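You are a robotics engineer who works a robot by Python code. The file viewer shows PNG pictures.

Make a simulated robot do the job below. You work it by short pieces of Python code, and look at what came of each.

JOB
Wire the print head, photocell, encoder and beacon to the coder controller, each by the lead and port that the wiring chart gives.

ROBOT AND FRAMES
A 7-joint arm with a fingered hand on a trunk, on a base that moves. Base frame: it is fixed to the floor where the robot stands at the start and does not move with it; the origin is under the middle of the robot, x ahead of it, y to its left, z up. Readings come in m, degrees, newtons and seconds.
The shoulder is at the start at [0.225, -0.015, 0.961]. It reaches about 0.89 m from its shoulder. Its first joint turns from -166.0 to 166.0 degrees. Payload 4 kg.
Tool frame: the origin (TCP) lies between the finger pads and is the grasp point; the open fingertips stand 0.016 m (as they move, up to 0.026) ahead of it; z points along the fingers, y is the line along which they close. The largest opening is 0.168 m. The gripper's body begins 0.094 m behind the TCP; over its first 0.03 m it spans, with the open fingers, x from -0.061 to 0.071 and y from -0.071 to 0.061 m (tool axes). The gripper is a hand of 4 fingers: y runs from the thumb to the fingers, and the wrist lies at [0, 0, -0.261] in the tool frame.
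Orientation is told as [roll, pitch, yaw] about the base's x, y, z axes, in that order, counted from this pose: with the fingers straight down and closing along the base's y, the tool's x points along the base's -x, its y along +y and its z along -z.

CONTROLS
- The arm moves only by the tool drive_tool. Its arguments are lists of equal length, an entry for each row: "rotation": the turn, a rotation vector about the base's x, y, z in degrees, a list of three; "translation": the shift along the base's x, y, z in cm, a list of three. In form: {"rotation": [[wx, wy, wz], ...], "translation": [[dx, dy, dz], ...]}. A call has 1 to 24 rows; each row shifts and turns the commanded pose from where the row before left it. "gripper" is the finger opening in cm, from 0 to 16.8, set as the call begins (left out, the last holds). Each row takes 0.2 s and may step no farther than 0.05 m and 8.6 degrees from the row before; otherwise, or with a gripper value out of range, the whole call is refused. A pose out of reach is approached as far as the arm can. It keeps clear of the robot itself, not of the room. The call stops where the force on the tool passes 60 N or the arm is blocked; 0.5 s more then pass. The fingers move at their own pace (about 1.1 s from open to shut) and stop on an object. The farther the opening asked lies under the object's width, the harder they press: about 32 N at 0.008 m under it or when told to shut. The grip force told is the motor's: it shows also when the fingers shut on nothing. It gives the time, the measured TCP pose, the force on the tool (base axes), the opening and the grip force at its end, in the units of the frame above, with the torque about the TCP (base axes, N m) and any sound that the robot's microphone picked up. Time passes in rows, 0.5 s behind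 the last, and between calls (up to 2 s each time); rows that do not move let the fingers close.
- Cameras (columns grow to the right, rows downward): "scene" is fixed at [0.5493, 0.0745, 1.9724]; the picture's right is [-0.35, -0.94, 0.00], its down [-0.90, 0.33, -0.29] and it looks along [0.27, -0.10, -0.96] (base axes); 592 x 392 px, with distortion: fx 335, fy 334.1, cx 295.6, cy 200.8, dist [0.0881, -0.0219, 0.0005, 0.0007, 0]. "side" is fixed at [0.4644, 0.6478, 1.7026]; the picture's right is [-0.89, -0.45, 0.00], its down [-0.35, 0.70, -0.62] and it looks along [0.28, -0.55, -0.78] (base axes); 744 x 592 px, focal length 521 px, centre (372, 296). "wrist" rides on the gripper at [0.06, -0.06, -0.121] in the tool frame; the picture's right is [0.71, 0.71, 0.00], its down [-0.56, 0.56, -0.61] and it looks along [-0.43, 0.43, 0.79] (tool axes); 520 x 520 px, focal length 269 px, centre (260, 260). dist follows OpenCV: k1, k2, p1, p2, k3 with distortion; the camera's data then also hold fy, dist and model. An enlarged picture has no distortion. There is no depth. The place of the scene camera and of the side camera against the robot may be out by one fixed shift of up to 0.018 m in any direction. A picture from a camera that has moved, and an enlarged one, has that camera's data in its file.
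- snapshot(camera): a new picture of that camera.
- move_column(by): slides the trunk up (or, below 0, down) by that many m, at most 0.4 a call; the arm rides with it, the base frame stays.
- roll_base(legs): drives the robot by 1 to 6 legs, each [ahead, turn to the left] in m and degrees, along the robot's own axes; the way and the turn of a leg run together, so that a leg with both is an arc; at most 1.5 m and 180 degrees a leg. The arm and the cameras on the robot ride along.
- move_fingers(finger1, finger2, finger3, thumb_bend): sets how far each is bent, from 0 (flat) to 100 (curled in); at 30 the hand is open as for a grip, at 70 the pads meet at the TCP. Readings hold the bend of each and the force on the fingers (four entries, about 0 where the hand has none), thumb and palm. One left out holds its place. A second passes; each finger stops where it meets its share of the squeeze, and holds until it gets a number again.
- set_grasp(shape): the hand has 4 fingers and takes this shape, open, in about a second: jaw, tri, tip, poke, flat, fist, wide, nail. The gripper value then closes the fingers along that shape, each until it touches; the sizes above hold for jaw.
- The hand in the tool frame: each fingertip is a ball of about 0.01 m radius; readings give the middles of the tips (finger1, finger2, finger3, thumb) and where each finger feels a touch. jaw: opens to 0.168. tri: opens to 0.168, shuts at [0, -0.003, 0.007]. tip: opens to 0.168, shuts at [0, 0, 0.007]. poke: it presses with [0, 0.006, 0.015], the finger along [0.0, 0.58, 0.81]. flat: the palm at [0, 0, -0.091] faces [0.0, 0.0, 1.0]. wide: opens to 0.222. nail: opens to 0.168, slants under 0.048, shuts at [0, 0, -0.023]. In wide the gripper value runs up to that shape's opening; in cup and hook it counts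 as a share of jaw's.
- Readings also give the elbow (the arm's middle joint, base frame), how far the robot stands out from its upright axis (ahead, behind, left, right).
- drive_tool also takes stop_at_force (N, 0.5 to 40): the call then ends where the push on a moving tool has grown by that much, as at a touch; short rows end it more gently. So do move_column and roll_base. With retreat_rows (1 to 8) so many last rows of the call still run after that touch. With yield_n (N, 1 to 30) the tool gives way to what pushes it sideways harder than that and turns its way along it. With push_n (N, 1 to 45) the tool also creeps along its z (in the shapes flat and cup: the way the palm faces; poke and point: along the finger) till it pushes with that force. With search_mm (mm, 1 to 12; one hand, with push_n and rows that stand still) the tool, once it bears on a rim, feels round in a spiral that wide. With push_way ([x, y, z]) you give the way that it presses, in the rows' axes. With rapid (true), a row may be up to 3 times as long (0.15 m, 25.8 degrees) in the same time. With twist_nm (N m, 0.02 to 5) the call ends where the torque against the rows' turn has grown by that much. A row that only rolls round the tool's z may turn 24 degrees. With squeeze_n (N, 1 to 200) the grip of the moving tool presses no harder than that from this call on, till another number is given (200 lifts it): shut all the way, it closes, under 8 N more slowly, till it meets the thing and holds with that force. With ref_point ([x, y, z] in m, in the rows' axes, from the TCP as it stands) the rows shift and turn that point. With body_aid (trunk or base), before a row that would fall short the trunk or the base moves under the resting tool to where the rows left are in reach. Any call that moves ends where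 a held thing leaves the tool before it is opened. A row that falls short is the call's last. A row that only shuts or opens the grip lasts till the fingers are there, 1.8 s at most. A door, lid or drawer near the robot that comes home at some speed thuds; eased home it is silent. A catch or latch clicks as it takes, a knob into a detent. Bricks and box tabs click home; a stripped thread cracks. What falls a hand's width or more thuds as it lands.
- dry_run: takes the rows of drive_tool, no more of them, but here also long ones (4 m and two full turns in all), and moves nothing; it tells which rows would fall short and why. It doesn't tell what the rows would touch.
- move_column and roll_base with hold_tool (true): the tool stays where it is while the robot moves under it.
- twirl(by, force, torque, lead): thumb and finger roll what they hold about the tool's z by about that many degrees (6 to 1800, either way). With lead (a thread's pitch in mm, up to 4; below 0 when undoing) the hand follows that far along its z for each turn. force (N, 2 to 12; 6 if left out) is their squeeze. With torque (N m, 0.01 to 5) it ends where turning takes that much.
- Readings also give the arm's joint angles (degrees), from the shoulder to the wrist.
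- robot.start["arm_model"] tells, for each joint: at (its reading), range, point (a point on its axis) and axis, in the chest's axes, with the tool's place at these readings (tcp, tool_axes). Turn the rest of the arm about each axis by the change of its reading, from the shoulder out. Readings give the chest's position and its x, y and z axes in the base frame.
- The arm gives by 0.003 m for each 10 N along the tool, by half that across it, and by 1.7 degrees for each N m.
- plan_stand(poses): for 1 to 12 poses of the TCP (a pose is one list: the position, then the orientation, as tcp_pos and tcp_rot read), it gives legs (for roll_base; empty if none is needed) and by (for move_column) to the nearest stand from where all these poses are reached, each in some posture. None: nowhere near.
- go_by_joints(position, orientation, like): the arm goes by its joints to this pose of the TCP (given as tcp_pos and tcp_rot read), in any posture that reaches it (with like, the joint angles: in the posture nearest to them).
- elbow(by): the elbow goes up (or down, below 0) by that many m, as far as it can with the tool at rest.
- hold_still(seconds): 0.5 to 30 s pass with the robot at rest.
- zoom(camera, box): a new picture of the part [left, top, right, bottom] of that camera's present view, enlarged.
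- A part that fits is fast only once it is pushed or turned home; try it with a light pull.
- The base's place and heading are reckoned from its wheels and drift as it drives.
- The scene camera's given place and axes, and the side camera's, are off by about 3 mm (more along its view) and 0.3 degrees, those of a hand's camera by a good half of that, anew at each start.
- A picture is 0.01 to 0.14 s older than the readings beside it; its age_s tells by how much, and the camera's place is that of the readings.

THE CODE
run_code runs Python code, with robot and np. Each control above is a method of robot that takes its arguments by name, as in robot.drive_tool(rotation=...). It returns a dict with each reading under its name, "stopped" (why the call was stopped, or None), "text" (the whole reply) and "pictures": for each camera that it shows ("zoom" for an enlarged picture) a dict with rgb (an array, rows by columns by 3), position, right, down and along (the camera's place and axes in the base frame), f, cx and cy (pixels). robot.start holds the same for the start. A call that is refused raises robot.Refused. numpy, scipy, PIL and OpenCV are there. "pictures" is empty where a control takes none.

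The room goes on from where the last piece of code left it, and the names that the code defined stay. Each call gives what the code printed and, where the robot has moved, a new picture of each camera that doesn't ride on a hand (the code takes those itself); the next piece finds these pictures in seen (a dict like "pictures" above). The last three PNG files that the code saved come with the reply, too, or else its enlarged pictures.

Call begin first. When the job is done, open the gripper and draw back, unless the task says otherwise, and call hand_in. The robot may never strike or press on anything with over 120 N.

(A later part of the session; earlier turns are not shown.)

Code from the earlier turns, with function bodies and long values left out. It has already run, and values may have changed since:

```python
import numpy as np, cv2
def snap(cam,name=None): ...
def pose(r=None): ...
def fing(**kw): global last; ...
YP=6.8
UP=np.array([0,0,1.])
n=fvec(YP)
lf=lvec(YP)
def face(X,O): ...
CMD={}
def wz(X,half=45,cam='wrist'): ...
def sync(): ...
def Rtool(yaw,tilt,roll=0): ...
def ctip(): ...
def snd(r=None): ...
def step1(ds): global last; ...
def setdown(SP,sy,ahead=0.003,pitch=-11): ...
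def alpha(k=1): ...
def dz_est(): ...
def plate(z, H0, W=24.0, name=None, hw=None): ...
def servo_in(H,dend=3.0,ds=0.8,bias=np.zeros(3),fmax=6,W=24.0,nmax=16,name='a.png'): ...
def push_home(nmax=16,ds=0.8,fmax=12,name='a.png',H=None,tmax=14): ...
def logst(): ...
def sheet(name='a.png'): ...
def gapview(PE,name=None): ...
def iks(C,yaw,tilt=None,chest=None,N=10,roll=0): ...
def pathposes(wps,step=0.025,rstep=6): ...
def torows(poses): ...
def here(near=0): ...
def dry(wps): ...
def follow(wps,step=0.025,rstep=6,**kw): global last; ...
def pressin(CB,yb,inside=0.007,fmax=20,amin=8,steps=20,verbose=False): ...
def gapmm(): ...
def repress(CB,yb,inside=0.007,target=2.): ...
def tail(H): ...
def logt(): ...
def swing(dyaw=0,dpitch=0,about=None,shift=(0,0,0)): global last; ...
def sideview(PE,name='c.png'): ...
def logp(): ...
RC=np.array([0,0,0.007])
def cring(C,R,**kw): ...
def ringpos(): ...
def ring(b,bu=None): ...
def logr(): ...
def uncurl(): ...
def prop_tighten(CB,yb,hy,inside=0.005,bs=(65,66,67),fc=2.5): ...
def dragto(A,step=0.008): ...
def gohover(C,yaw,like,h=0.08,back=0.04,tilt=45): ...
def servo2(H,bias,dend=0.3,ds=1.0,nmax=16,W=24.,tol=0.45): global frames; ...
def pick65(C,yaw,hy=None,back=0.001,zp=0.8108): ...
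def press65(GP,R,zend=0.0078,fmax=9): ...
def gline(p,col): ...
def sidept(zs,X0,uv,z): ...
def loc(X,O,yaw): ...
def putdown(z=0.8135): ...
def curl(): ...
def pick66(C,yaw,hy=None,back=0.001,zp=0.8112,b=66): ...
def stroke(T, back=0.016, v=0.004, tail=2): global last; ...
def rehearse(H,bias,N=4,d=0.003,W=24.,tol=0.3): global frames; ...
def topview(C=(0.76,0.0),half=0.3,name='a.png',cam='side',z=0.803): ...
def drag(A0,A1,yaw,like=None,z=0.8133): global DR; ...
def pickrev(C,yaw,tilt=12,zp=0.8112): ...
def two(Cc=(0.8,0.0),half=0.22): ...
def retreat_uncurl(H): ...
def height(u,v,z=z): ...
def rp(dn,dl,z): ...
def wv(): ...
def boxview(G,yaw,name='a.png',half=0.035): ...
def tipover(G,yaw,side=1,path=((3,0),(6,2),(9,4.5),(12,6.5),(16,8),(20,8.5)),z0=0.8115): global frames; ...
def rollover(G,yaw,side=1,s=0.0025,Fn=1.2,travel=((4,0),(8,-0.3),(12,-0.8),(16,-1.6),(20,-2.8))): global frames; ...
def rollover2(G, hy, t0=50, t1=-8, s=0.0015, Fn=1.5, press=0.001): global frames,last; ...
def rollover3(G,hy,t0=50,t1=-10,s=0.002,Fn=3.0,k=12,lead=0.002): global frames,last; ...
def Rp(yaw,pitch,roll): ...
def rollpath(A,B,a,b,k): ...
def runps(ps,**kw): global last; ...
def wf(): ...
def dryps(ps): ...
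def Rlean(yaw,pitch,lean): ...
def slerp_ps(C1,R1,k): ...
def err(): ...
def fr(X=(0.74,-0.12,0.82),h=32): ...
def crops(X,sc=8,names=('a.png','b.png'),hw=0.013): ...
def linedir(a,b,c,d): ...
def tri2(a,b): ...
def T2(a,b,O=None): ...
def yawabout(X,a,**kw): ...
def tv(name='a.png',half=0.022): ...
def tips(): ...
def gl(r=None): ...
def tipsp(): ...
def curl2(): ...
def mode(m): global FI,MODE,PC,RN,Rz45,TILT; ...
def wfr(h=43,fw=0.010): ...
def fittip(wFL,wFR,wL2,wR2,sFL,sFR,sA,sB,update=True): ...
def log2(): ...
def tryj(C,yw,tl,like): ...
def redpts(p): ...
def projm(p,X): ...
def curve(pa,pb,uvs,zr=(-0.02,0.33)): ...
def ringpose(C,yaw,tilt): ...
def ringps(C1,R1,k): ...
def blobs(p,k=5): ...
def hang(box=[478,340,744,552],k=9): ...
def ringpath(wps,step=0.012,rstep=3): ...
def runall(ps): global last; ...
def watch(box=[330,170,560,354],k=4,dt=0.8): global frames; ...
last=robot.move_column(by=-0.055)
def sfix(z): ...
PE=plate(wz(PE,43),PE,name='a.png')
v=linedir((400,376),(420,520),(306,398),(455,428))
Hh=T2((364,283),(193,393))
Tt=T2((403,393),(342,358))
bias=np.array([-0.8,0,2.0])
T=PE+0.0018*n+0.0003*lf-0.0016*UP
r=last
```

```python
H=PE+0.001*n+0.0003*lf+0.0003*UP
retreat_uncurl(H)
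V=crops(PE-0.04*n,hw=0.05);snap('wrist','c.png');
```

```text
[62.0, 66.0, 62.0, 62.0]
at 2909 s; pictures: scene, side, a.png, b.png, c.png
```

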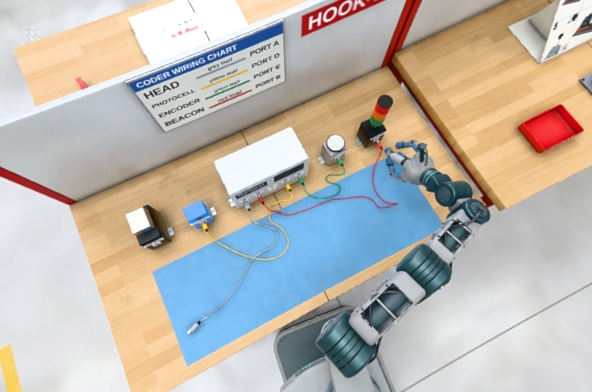

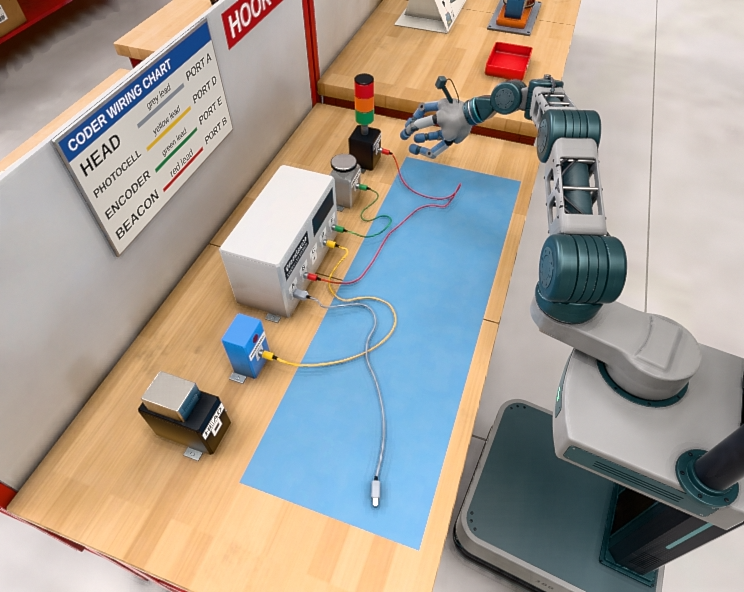

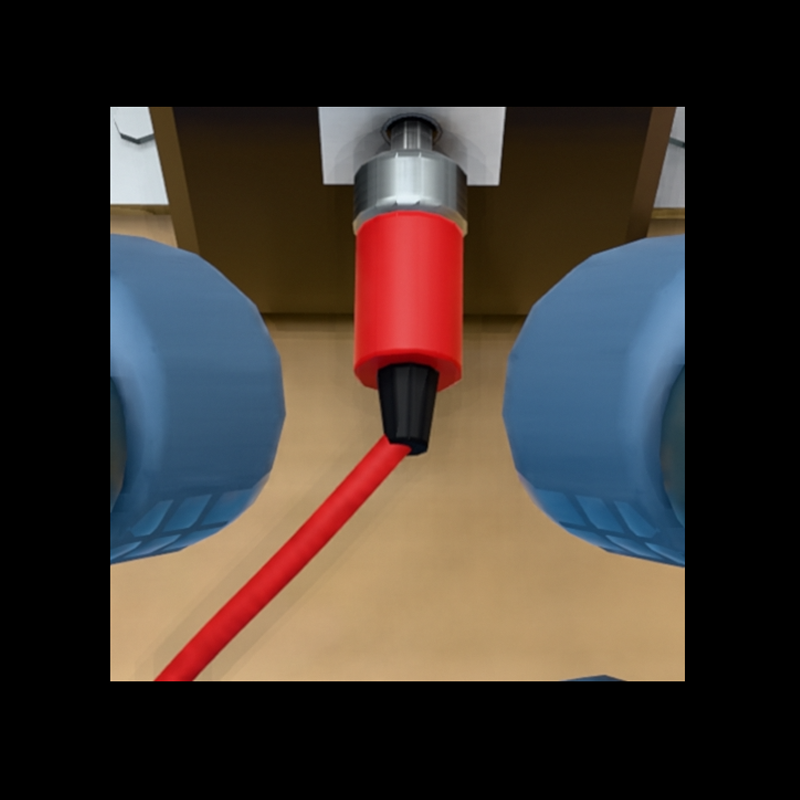

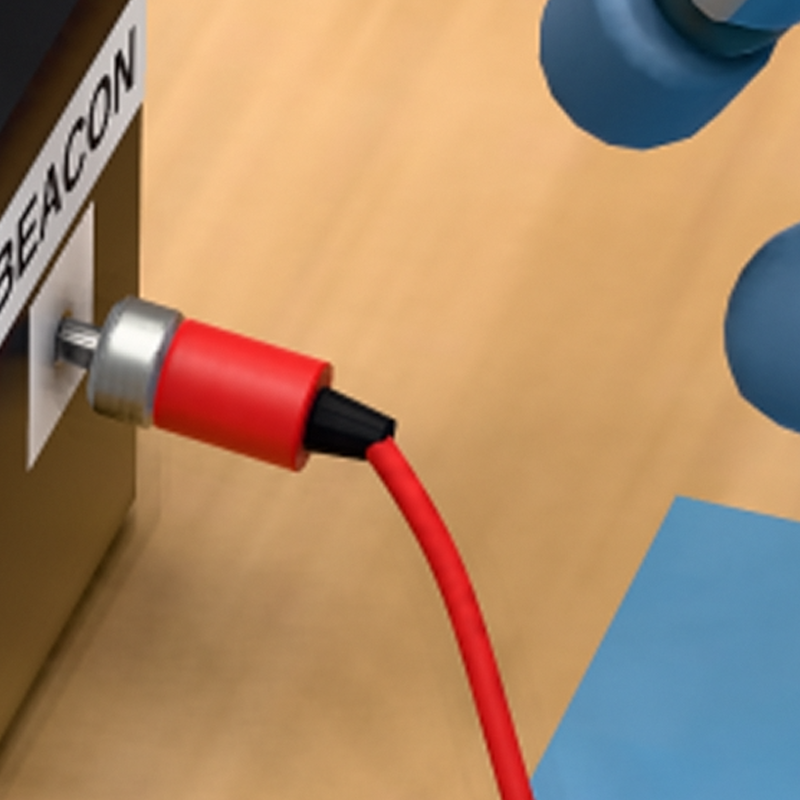

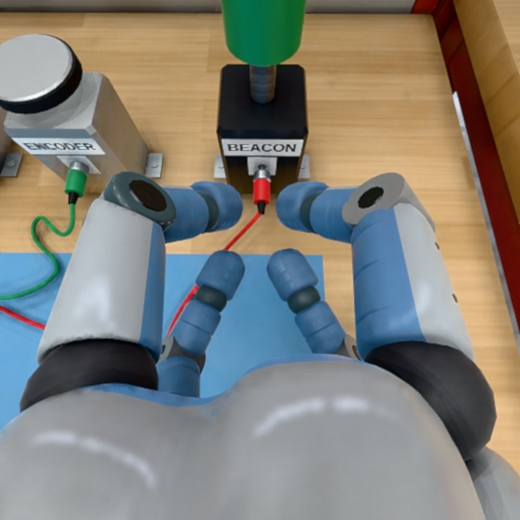

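```python
Hh=T2((412,131),(62,340))
for a,b in [((408,370),(318,418)),((408,442),(385,440))]: print(face(T2(a,b),Hh))
sp=np.array([(380,450),(420,510),(450,570),(475,650),(495,720),(515,790)],float)
from scipy.interpolate import interp1d
S_=interp1d(np.arange(len(sp)),sp,axis=0)(np.linspace(0,len(sp)-1,200))
A0,B0=tri2((412,131),(62,340));m0=B0-A0
for a in [(370,472),(335,510),(300,548),(240,612),(180,675)]:
    b=min(S_,key=lambda b:np.linalg.norm(np.diff(tri2(a,b),axis=0)[0]-m0));print(a,np.round(b),face(tri2(a,b)[0],Hh))
print(RC)
```

```text
[ 3.4 -1.6 -5.5] miss [ 2.2 -0.5  1.6]
[-31.4  -1.1  -7.9] miss [ 2.5 -0.3  1.4]
[-34.8   0.6  -2.4]
[-41.1  -1.   -9.2] miss [ 3.3 -0.3  1.7]
[-44.5   0.6  -3.7]
(370, 472) [404. 486.] [-47.9   5.5  -5.5]
(335, 510) [428. 525.] [-52.6  10.1  -7. ]
(300, 548) [450. 569.] [-57.1  14.7  -9.1]
(240, 612) [477. 658.] [-63.7  22.8 -15. ]
(180, 675) [504. 751.] [-70.3  31.3 -21.3]
[0.    0.    0.007]
at 2909 s; pictures: none, as the robot has not moved
```

```python
frames=[]
R=Rtool(YP,67)
cring(rp(-78,-14,0.89),R,step=0.01,rstep=3);wv()
cring(rp(-72,-11,0.8435),R,step=0.005);wv()
cring(rp(-58,-4,0.843),R,step=0.003);wv()
sheet();print(last['joint angles'],last['bend'],np.round(1000*(pose()[0]-CMD['P']),1))
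V=crops(PE-0.05*n,names=('b.png','c.png'),hw=0.05)
```

```text
[-78.  -14.   40.3] [-0.2 -0.2 -0.1] [0.0, 0.0, 0.0, 0.0, 0.1, 0.0]
[-72.  -11.   -6.2] [0.2 0.5 1. ] [0.1, 0.1, 0.0, 0.0, 0.0, 0.0]
[-58.   -4.   -6.7] [-1.  -0.3 -0.1] [0.0, 0.1, 0.0, 0.0, 0.1, 0.0]
[11.6, 53.9, 78.1, 46.2, -62.6, 9.5, 102.2] [62.0, 62.0, 62.0, 62.0] [0.6 1.9 1.4]
at 2914 s; pictures: scene, side, a.png, b.png, c.png
```

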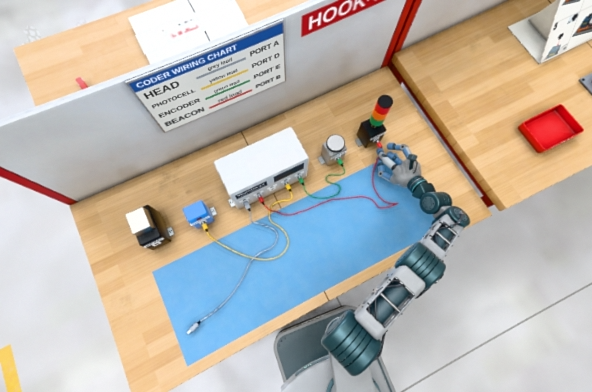

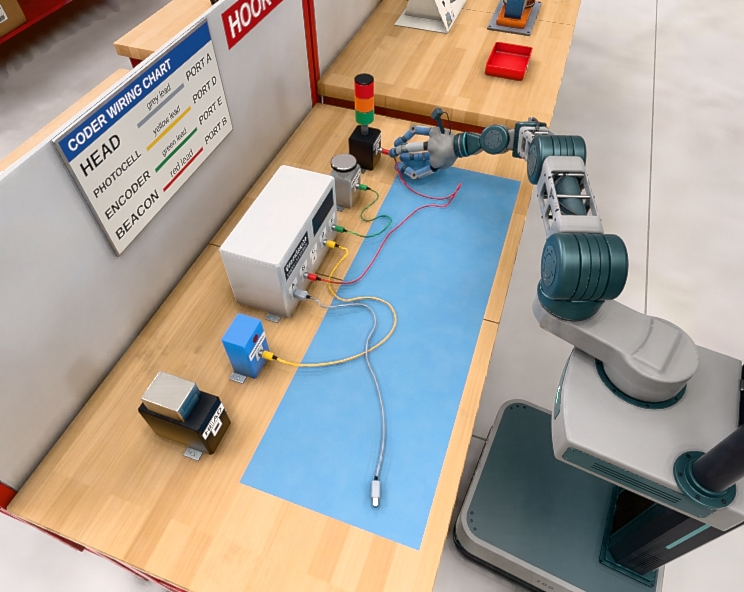

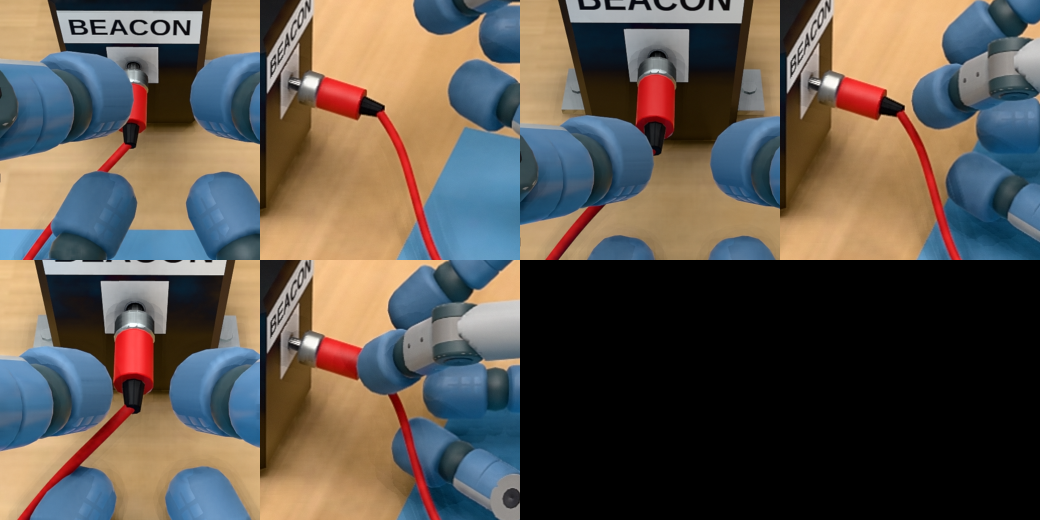

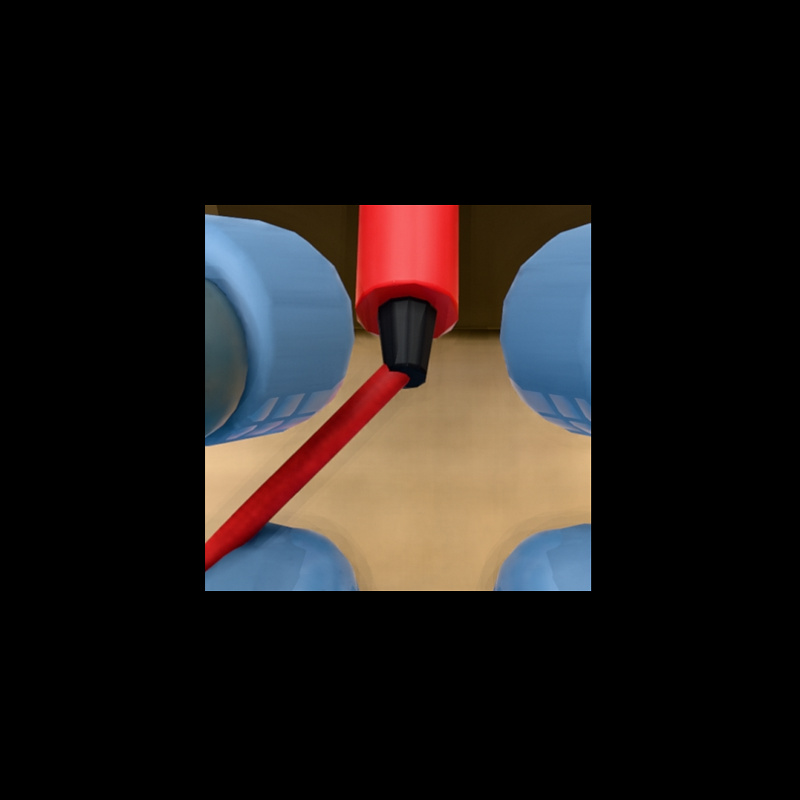

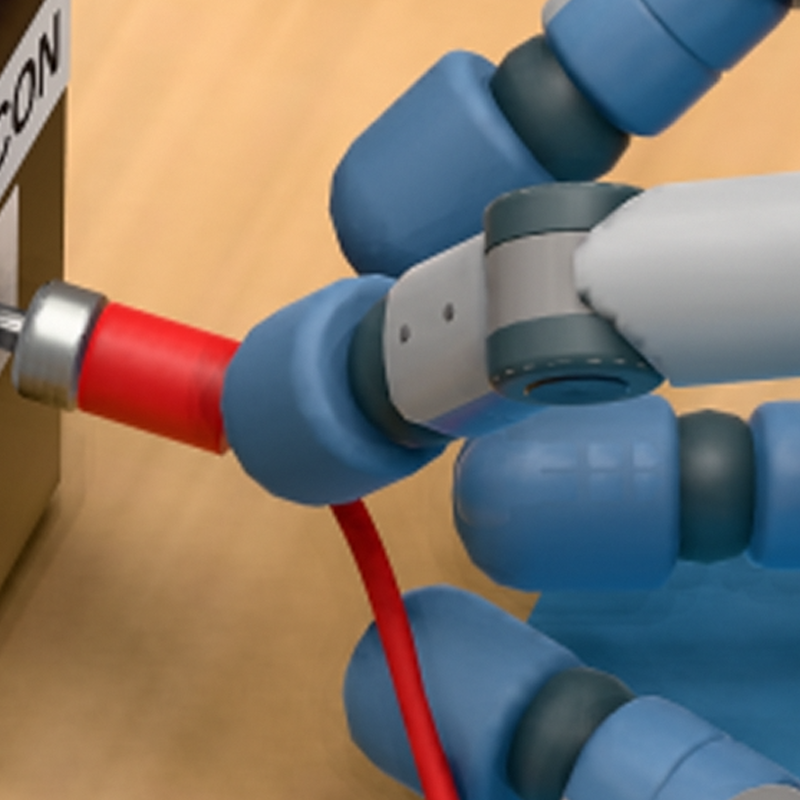

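```python
frames=[]
cring(rp(-48.5,-1.0,0.8435),Rtool(YP,69),step=0.002,rstep=1);wv();print(np.round(1000*(pose()[0]-CMD['P']),1))
ring(64);wv()
sheet()
V=crops(PE-0.035*n,names=('b.png','c.png'),hw=0.04)
```

```text
[-48.5  -1.   -6.2] [ 0.5 -0.7  0.5] [0.1, 0.0, 0.0, 0.1, 0.1, 0.1]
[0.7 0.9 1.7]
[64.0, 64.0, 64.0, 64.0] [0.1, 0.0, 0.1, 0.1, 0.1, 0.0] [ 0.1 -0.1  0.2]
[-48.5  -1.   -6.2] [ 0.1 -0.1  0.2] [0.1, 0.0, 0.1, 0.1, 0.1, 0.0]
at 2916 s; pictures: scene, side, a.png, b.png, c.png
```

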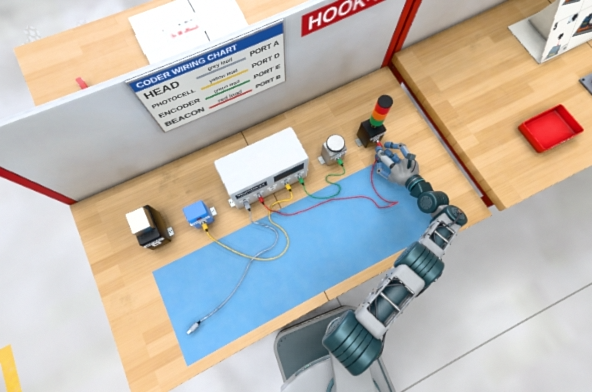

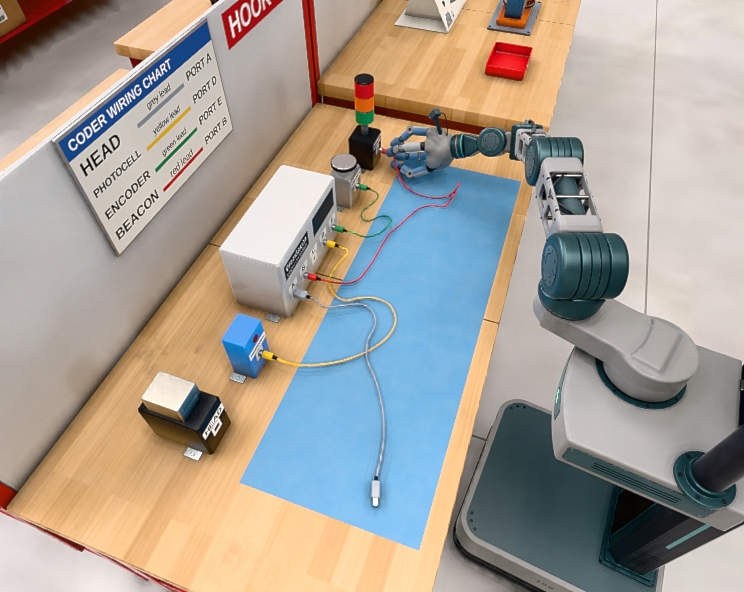

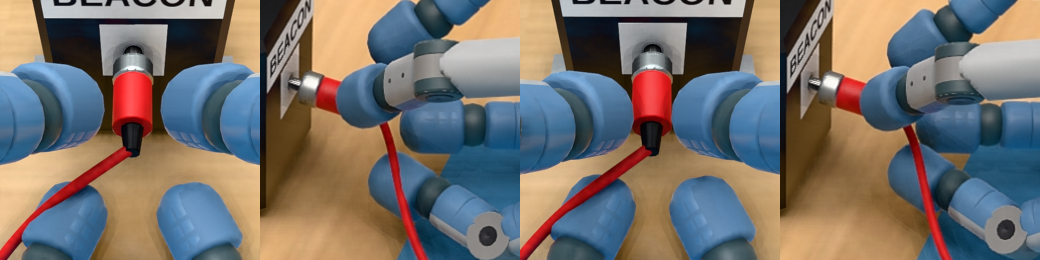

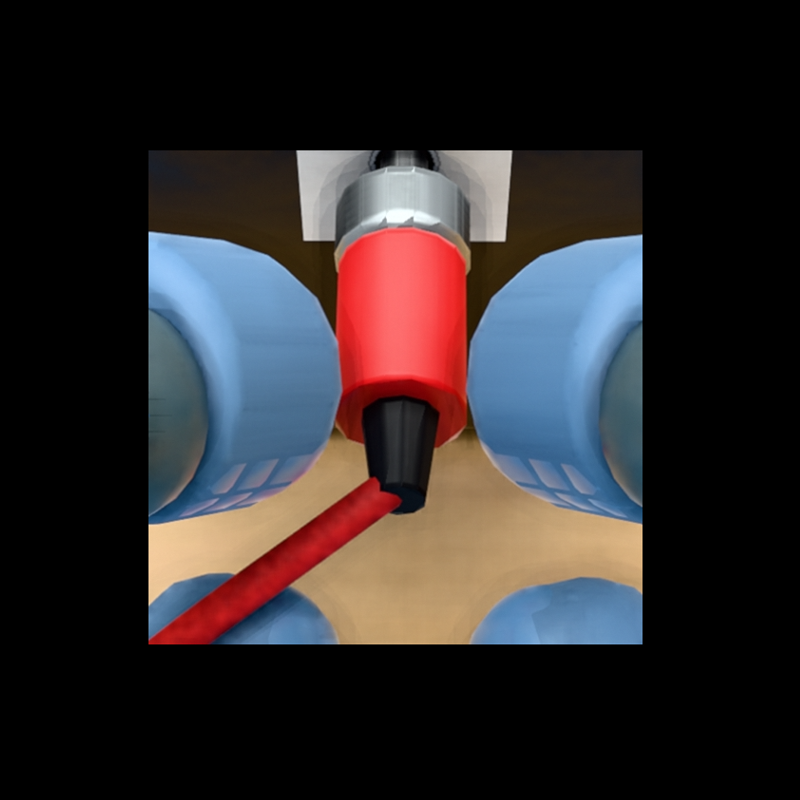

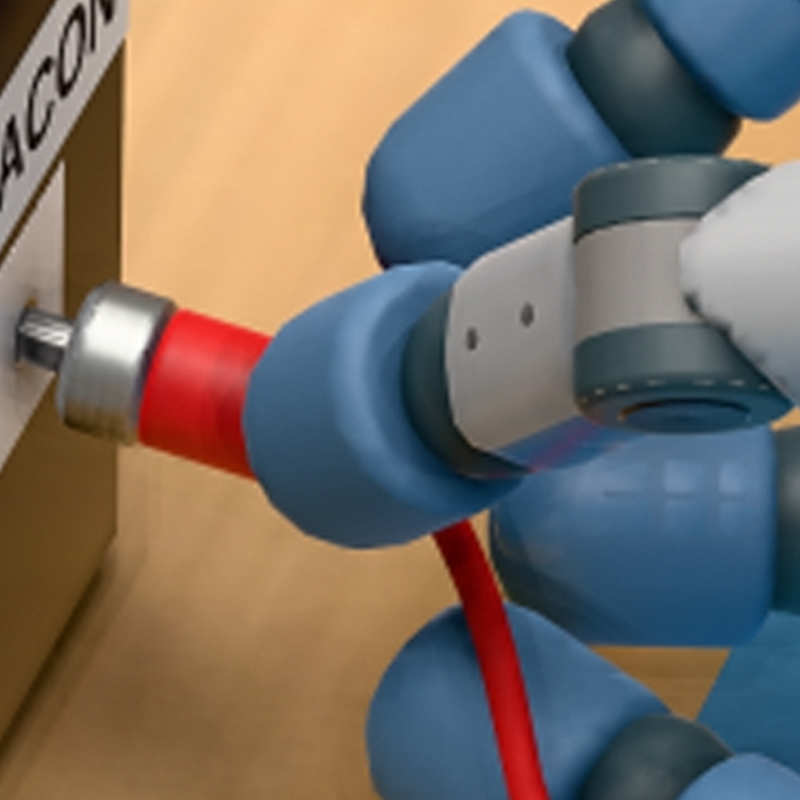

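```python
frames=[]
cring(rp(-45.5,-0.8,0.8465),Rtool(YP,77),step=0.0015,rstep=1);wv();print(np.round(1000*(pose()[0]-CMD['P']),1),last['joint angles'])
ring(66);wv()
sheet()
V=crops(PE-0.035*n,names=('b.png','c.png'),hw=0.04)
```

```text
[-45.5  -0.8  -3.2] [-0.5 -0.6  0.1] [0.0, 0.0, 0.0, 0.1, 0.0, 0.0]
[1.8 3.1 0.3] [14.4, 50.8, 84.0, 42.9, -67.8, -0.1, 100.1]
[66.0, 66.0, 66.0, 66.0] [0.0, 0.0, 0.0, 0.0, 0.0, 0.0] [ 0.1 -0.  -0.2]
[-45.5  -0.8  -3.2] [ 0.1 -0.  -0.2] [0.0, 0.0, 0.0, 0.0, 0.0, 0.0]
at 2919 s; pictures: scene, side, a.png, b.png, c.png
```

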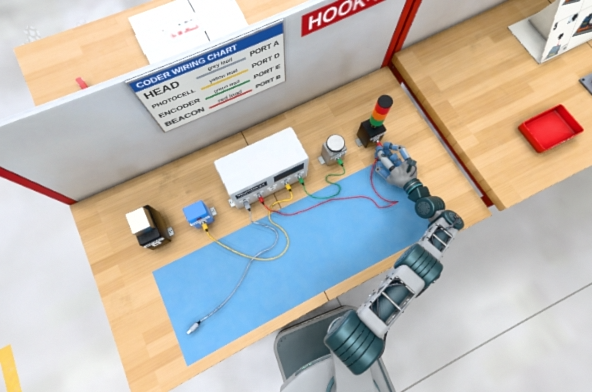

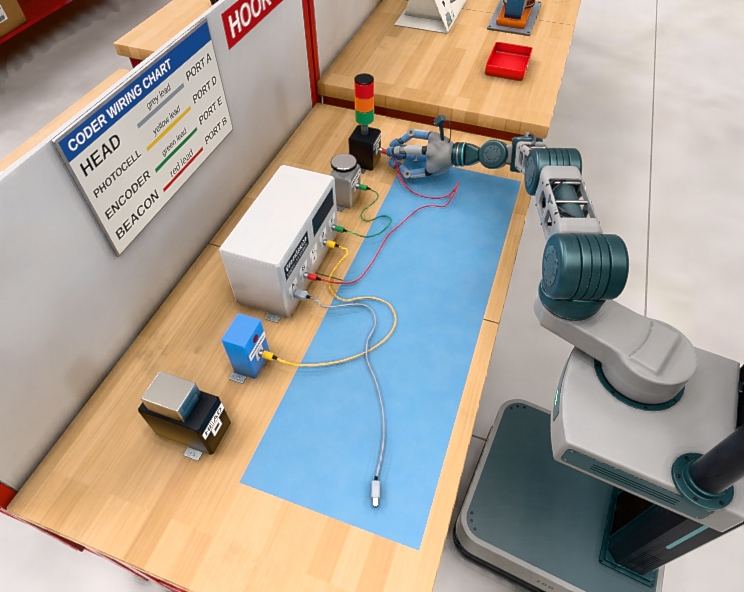

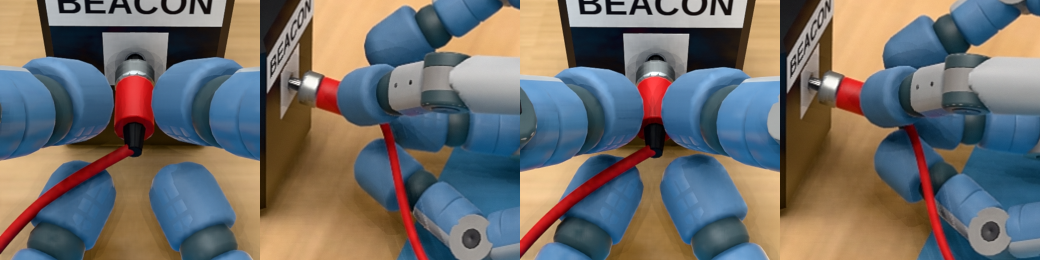

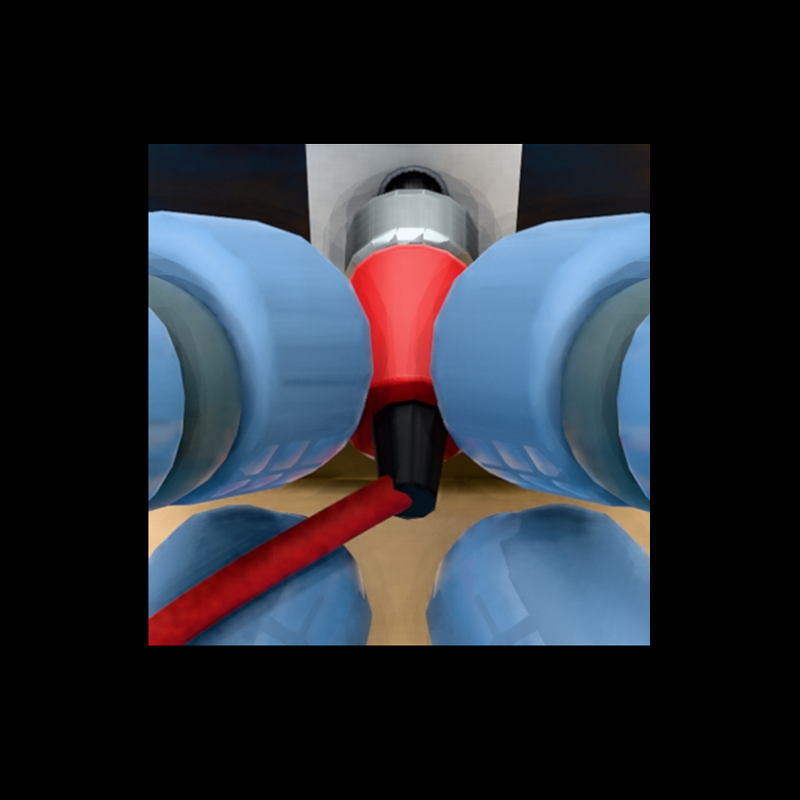

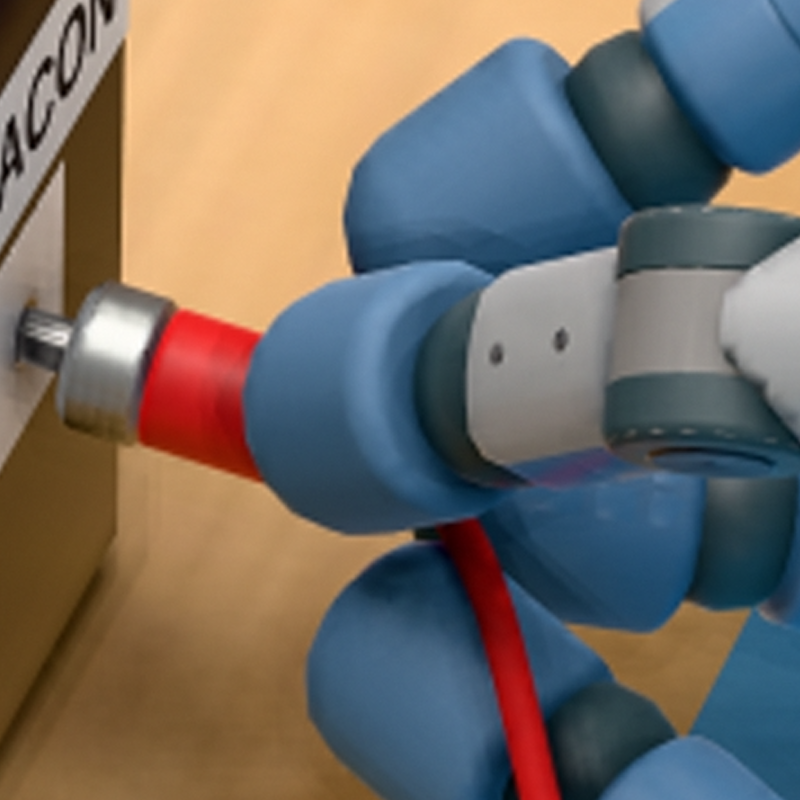

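```python
frames=[]
step1(-0.0006*lf+0.0005*UP);logr()
ring(68);logr()
step1(0.0015*n);logr()
V=crops(PE-0.035*n,names=('b.png','c.png'),hw=0.04)
sheet()
```

```text
ring [-45.5  -1.4  -2.7] F [-0.2  0.2 -0. ] fing [0.0, 0.0, 0.0] 0.0 [66.0, 66.0, 66.0, 66.0] []
[68.0, 68.0, 68.0, 68.0] [0.0, 0.1, 0.0, 0.1, 0.1, 0.0] [-0.3  0.  -0.2]
ring [-45.5  -1.4  -2.7] F [-0.3  0.  -0.2] fing [0.0, 0.1, 0.0] 0.1 [68.0, 68.0, 68.0, 68.0] []
ring [-44.   -1.4  -2.7] F [-0.6  0.  -0.4] fing [0.1, 0.3, 0.0] 0.0 [68.0, 68.0, 68.0, 68.0] []
at 2922 s; pictures: scene, side, b.png, c.png, a.png
```

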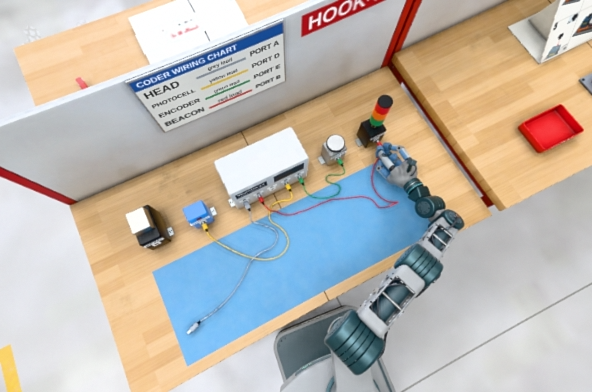

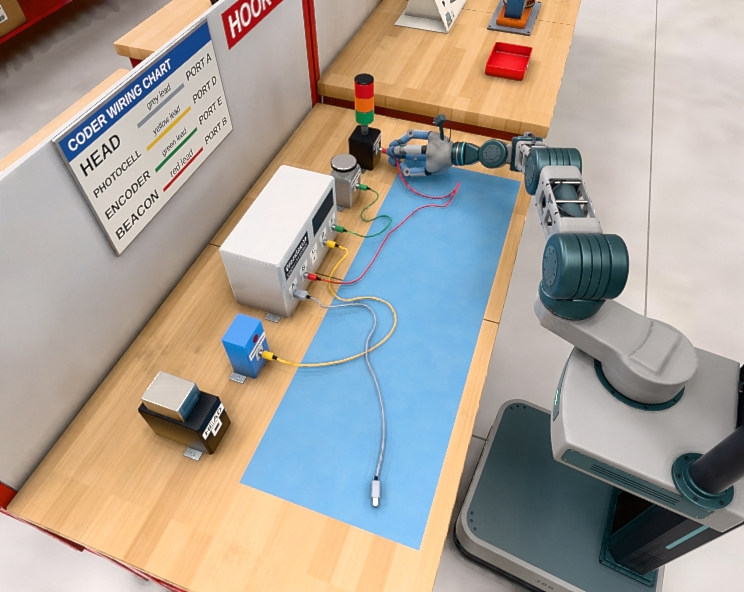

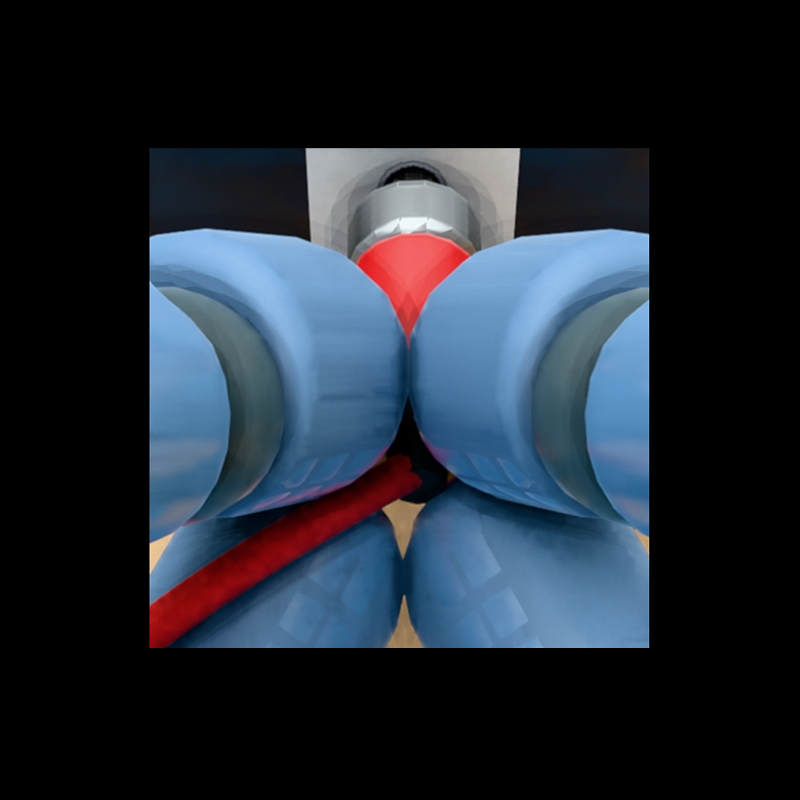

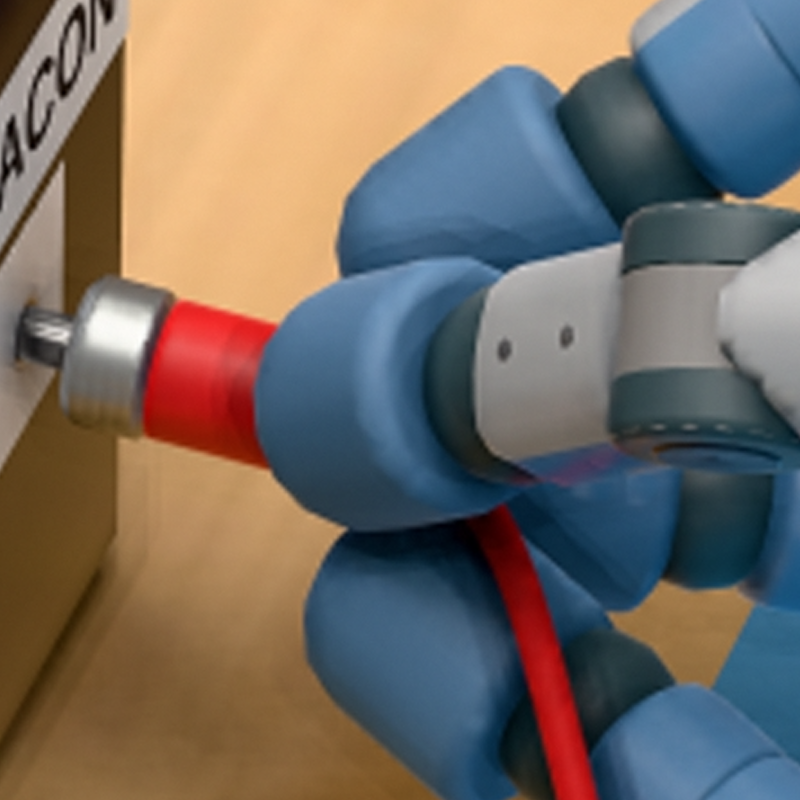

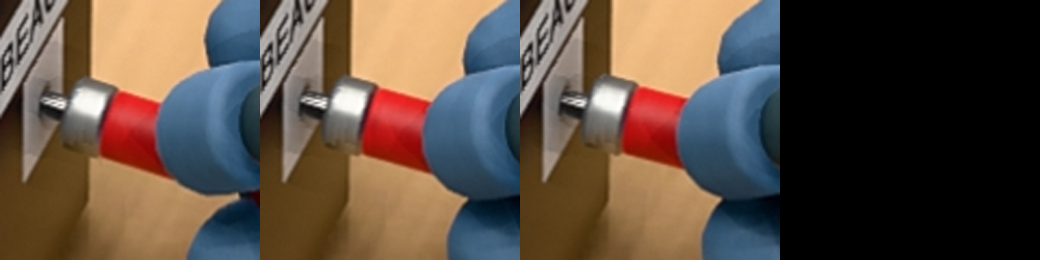

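```python
frames=[]
step1(0.0012*n);logr()
ring(70);logr()
for i in range(10):
    step1(0.001*n);F=logr()
    if abs(F[0])>19 or abs(F[1])>6 or abs(F[2])>8 or snd(): break
sheet()
```

```text
ring [-42.8  -1.4  -2.7] F [-0.1  0.3 -0.2] fing [0.1, 0.1, 0.1] 0.1 [68.0, 68.0, 68.0, 68.0] []
[70.0, 70.0, 68.0, 70.0] [2.9, 4.4, 0.9, 0.0, 4.8, 0.0] [-1.7  0.1  0. ]
ring [-42.8  -1.4  -2.7] F [-1.7  0.1  0. ] fing [2.9, 4.4, 0.9] 4.8 [70.0, 70.0, 68.0, 70.0] []
ring [-41.8  -1.4  -2.7] F [-3.1 -0.1  0.3] fing [1.8, 4.3, 2.3] 1.9 [70.0, 69.0, 69.0, 69.0] []
ring [-40.8  -1.4  -2.7] F [-5.9  0.1  0.3] fing [3.7, 4.8, 4.4] 2.2 [69.0, 69.0, 69.0, 70.0] []
ring [-39.8  -1.4  -2.7] F [-6.2  0.2  0. ] fing [4.4, 2.5, 5.4] 3.2 [69.0, 69.0, 69.0, 70.0] []
ring [-38.8  -1.4  -2.7] F [-7.7  0.2 -0.1] fing [3.0, 1.5, 3.2] 5.1 [70.0, 69.0, 69.0, 70.0] []
ring [-37.8  -1.4  -2.7] F [-7.9  0.3  0.6] fing [4.4, 4.5, 2.7] 7.9 [70.0, 69.0, 69.0, 69.0] []
ring [-36.8  -1.4  -2.7] F [-8.2  0.2  0.8] fing [1.0, 5.7, 2.3] 13.7 [70.0, 68.0, 69.0, 70.0] []
ring [-35.8  -1.4  -2.7] F [-10.8   0.8   0.2] fing [6.7, 1.4, 7.2] 0.0 [69.0, 68.0, 69.0, 68.0] []
ring [-34.8  -1.4  -2.7] F [-10.1   0.6   0.6] fing [2.9, 6.3, 1.1] 9.9 [70.0, 68.0, 68.0, 70.0] []
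ring [-33.8  -1.4  -2.7] F [-11.8   1.6   1.4] fing [0.8, 3.2, 0.0] 14.8 [69.0, 68.0, 68.0, 70.0] []
ring [-32.8  -1.4  -2.7] F [-12.1   1.2   1.4] fing [4.0, 2.8, 1.6] 10.5 [70.0, 68.0, 69.0, 70.0] []
at 2937 s; pictures: scene, side, a.png
```

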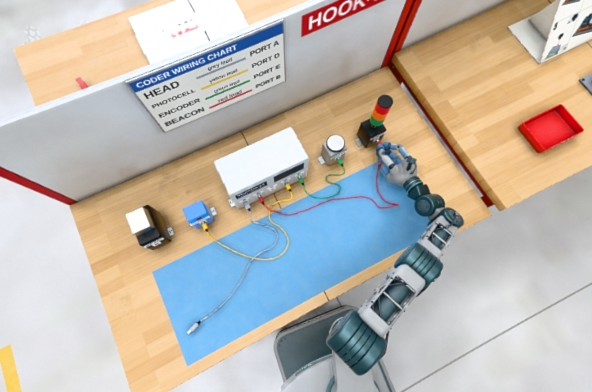

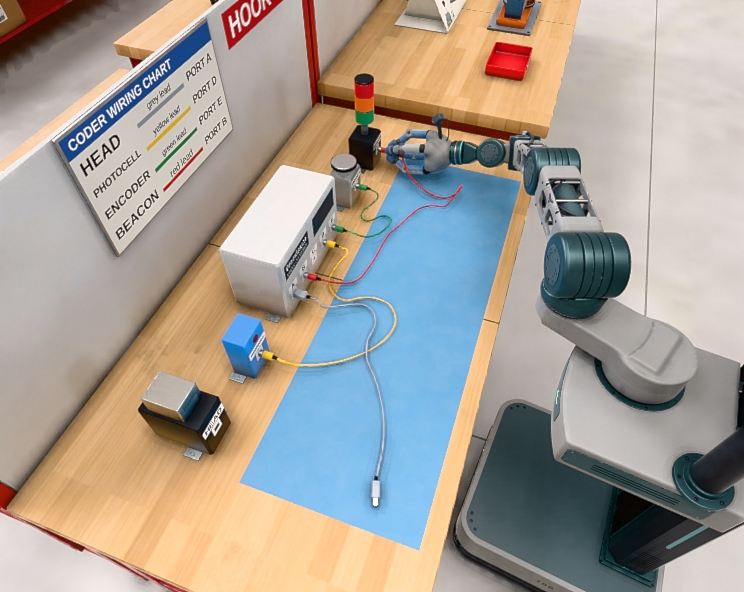

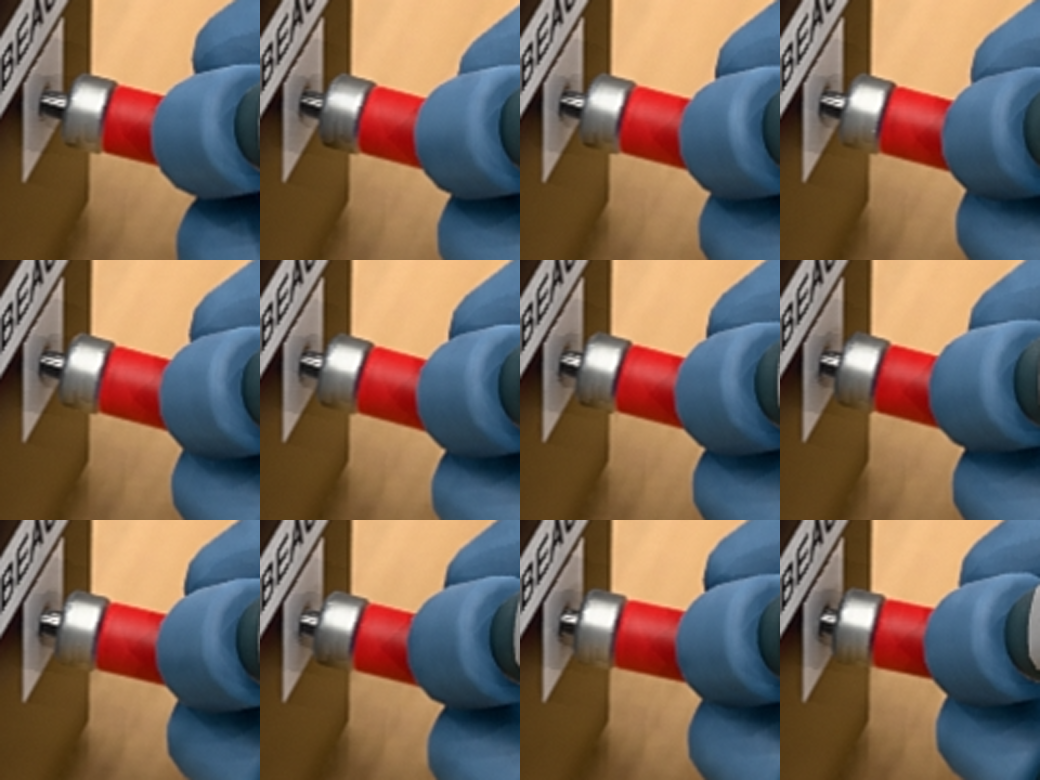

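```python
frames=[]
for i in range(6):
    step1(0.001*n);F=logr()
    if abs(F[0])>20 or abs(F[1])>6 or abs(F[2])>8 or snd(): break
V=crops(PE-0.025*n,names=('b.png','c.png'),hw=0.04)
sheet()
```

```text
ring [-31.8  -1.4  -2.7] F [-13.1   2.1   2.7] fing [0.9, 4.2, 4.9] 17.7 [68.0, 68.0, 69.0, 70.0] []
ring [-30.8  -1.4  -2.7] F [-11.9   1.9   3.1] fing [0.6, 0.0, 4.8] 11.8 [68.0, 67.0, 69.0, 71.0] ['heard: snap']
at 2940 s; pictures: scene, side, b.png, c.png, a.png
```

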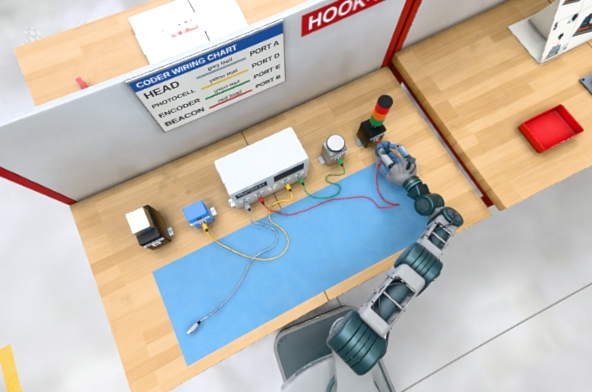

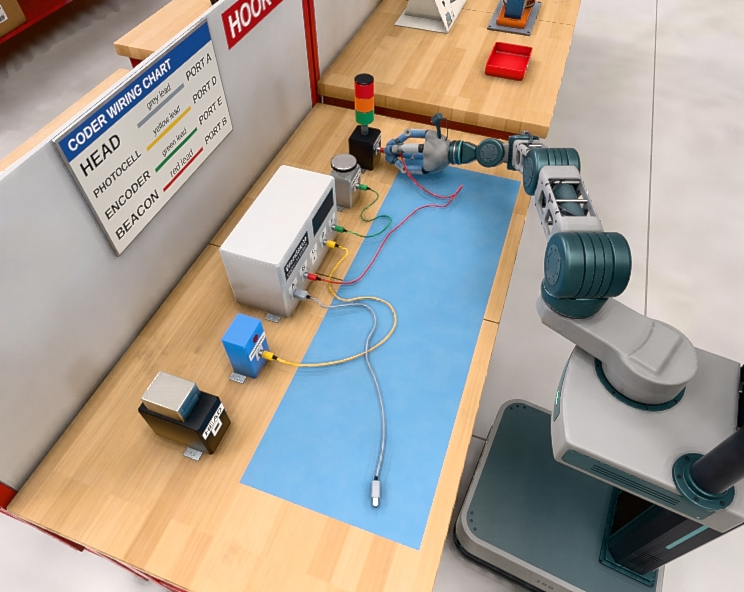

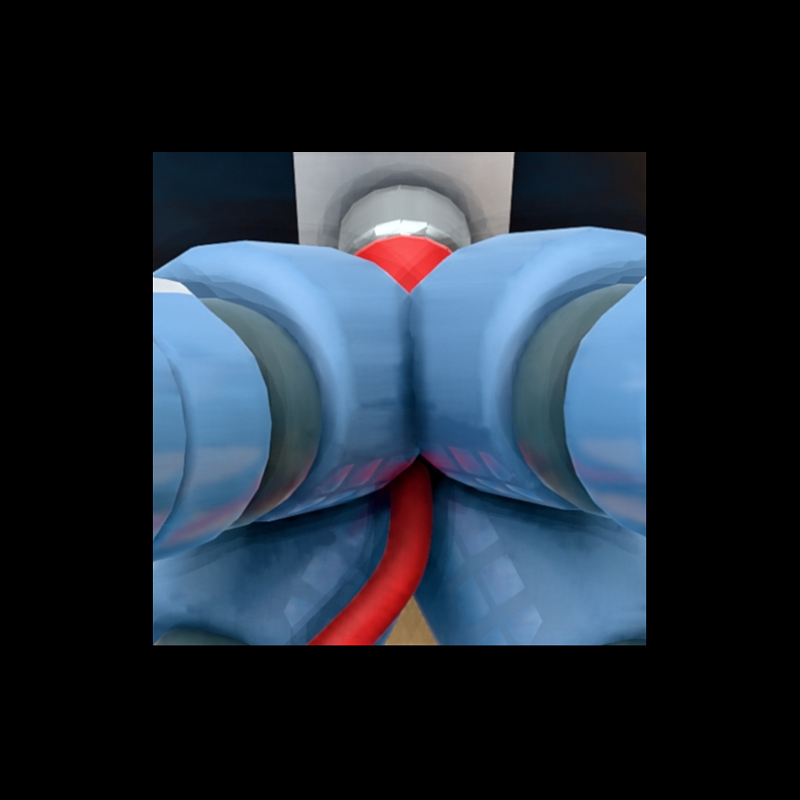

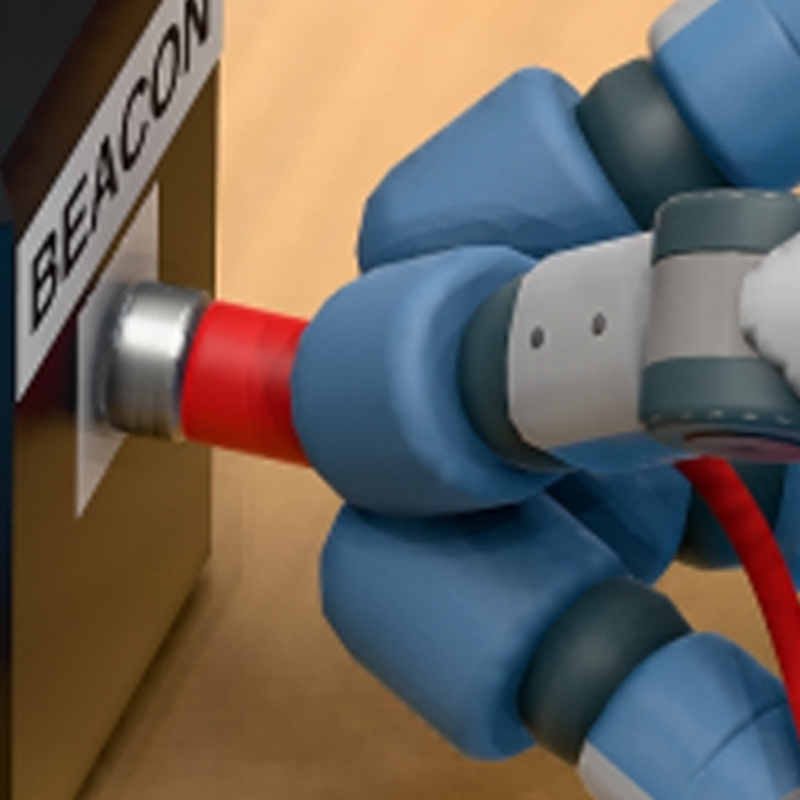

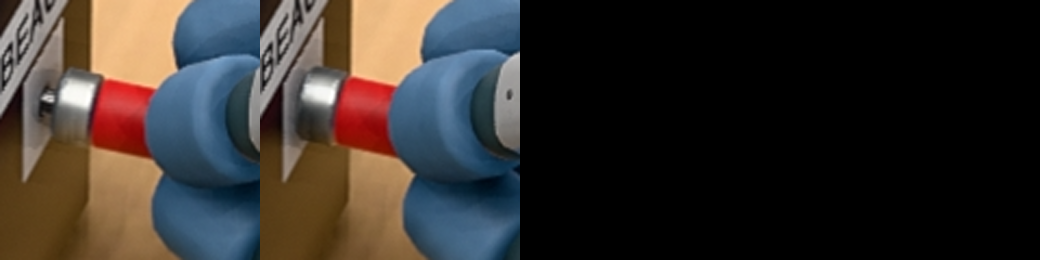

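```python
frames=[]
step1(-0.0012*UP-0.0004*lf);logr()
for i in range(5):
    step1(0.001*n);F=logr()
    if abs(F[0])>17 or abs(F[1])>6 or abs(F[2])>8: break
step1(-0.003*n);logr();step1(-0.003*n);logr()
ring(66);logr()
sheet()
```

```text
ring [-30.8  -1.8  -3.9] F [-12.2   2.9   4.2] fing [6.2, 3.4, 3.5] 13.8 [69.0, 69.0, 69.0, 70.0] []
ring [-29.8  -1.8  -3.9] F [-14.1   4.6   3.6] fing [1.9, 2.5, 4.2] 17.0 [70.0, 69.0, 69.0, 70.0] []
ring [-28.8  -1.8  -3.9] F [-13.4   2.    4.1] fing [10.8, 4.2, 4.9] 5.3 [70.0, 69.0, 69.0, 69.0] []
ring [-27.8  -1.8  -3.9] F [-17.9   4.7   5.4] fing [0.0, 3.1, 5.2] 20.2 [69.0, 68.0, 69.0, 70.0] []
ring [-30.8  -1.8  -3.9] F [-14.6   3.6   5.8] fing [0.1, 3.2, 4.8] 17.0 [69.0, 68.0, 69.0, 70.0] []
ring [-33.8  -1.8  -3.9] F [-7.1  0.6  3.2] fing [6.0, 5.6, 4.3] 5.3 [70.0, 69.0, 69.0, 68.0] []
[65.0, 66.0, 66.0, 65.0] [0.0, 0.0, 0.0, 0.0, 0.1, 0.0] [-2.   0.   0.7]
ring [-33.8  -1.8  -3.9] F [-2.   0.   0.7] fing [0.0, 0.0, 0.0] 0.1 [65.0, 66.0, 66.0, 65.0] []
at 2947 s; pictures: scene, side, a.png
```

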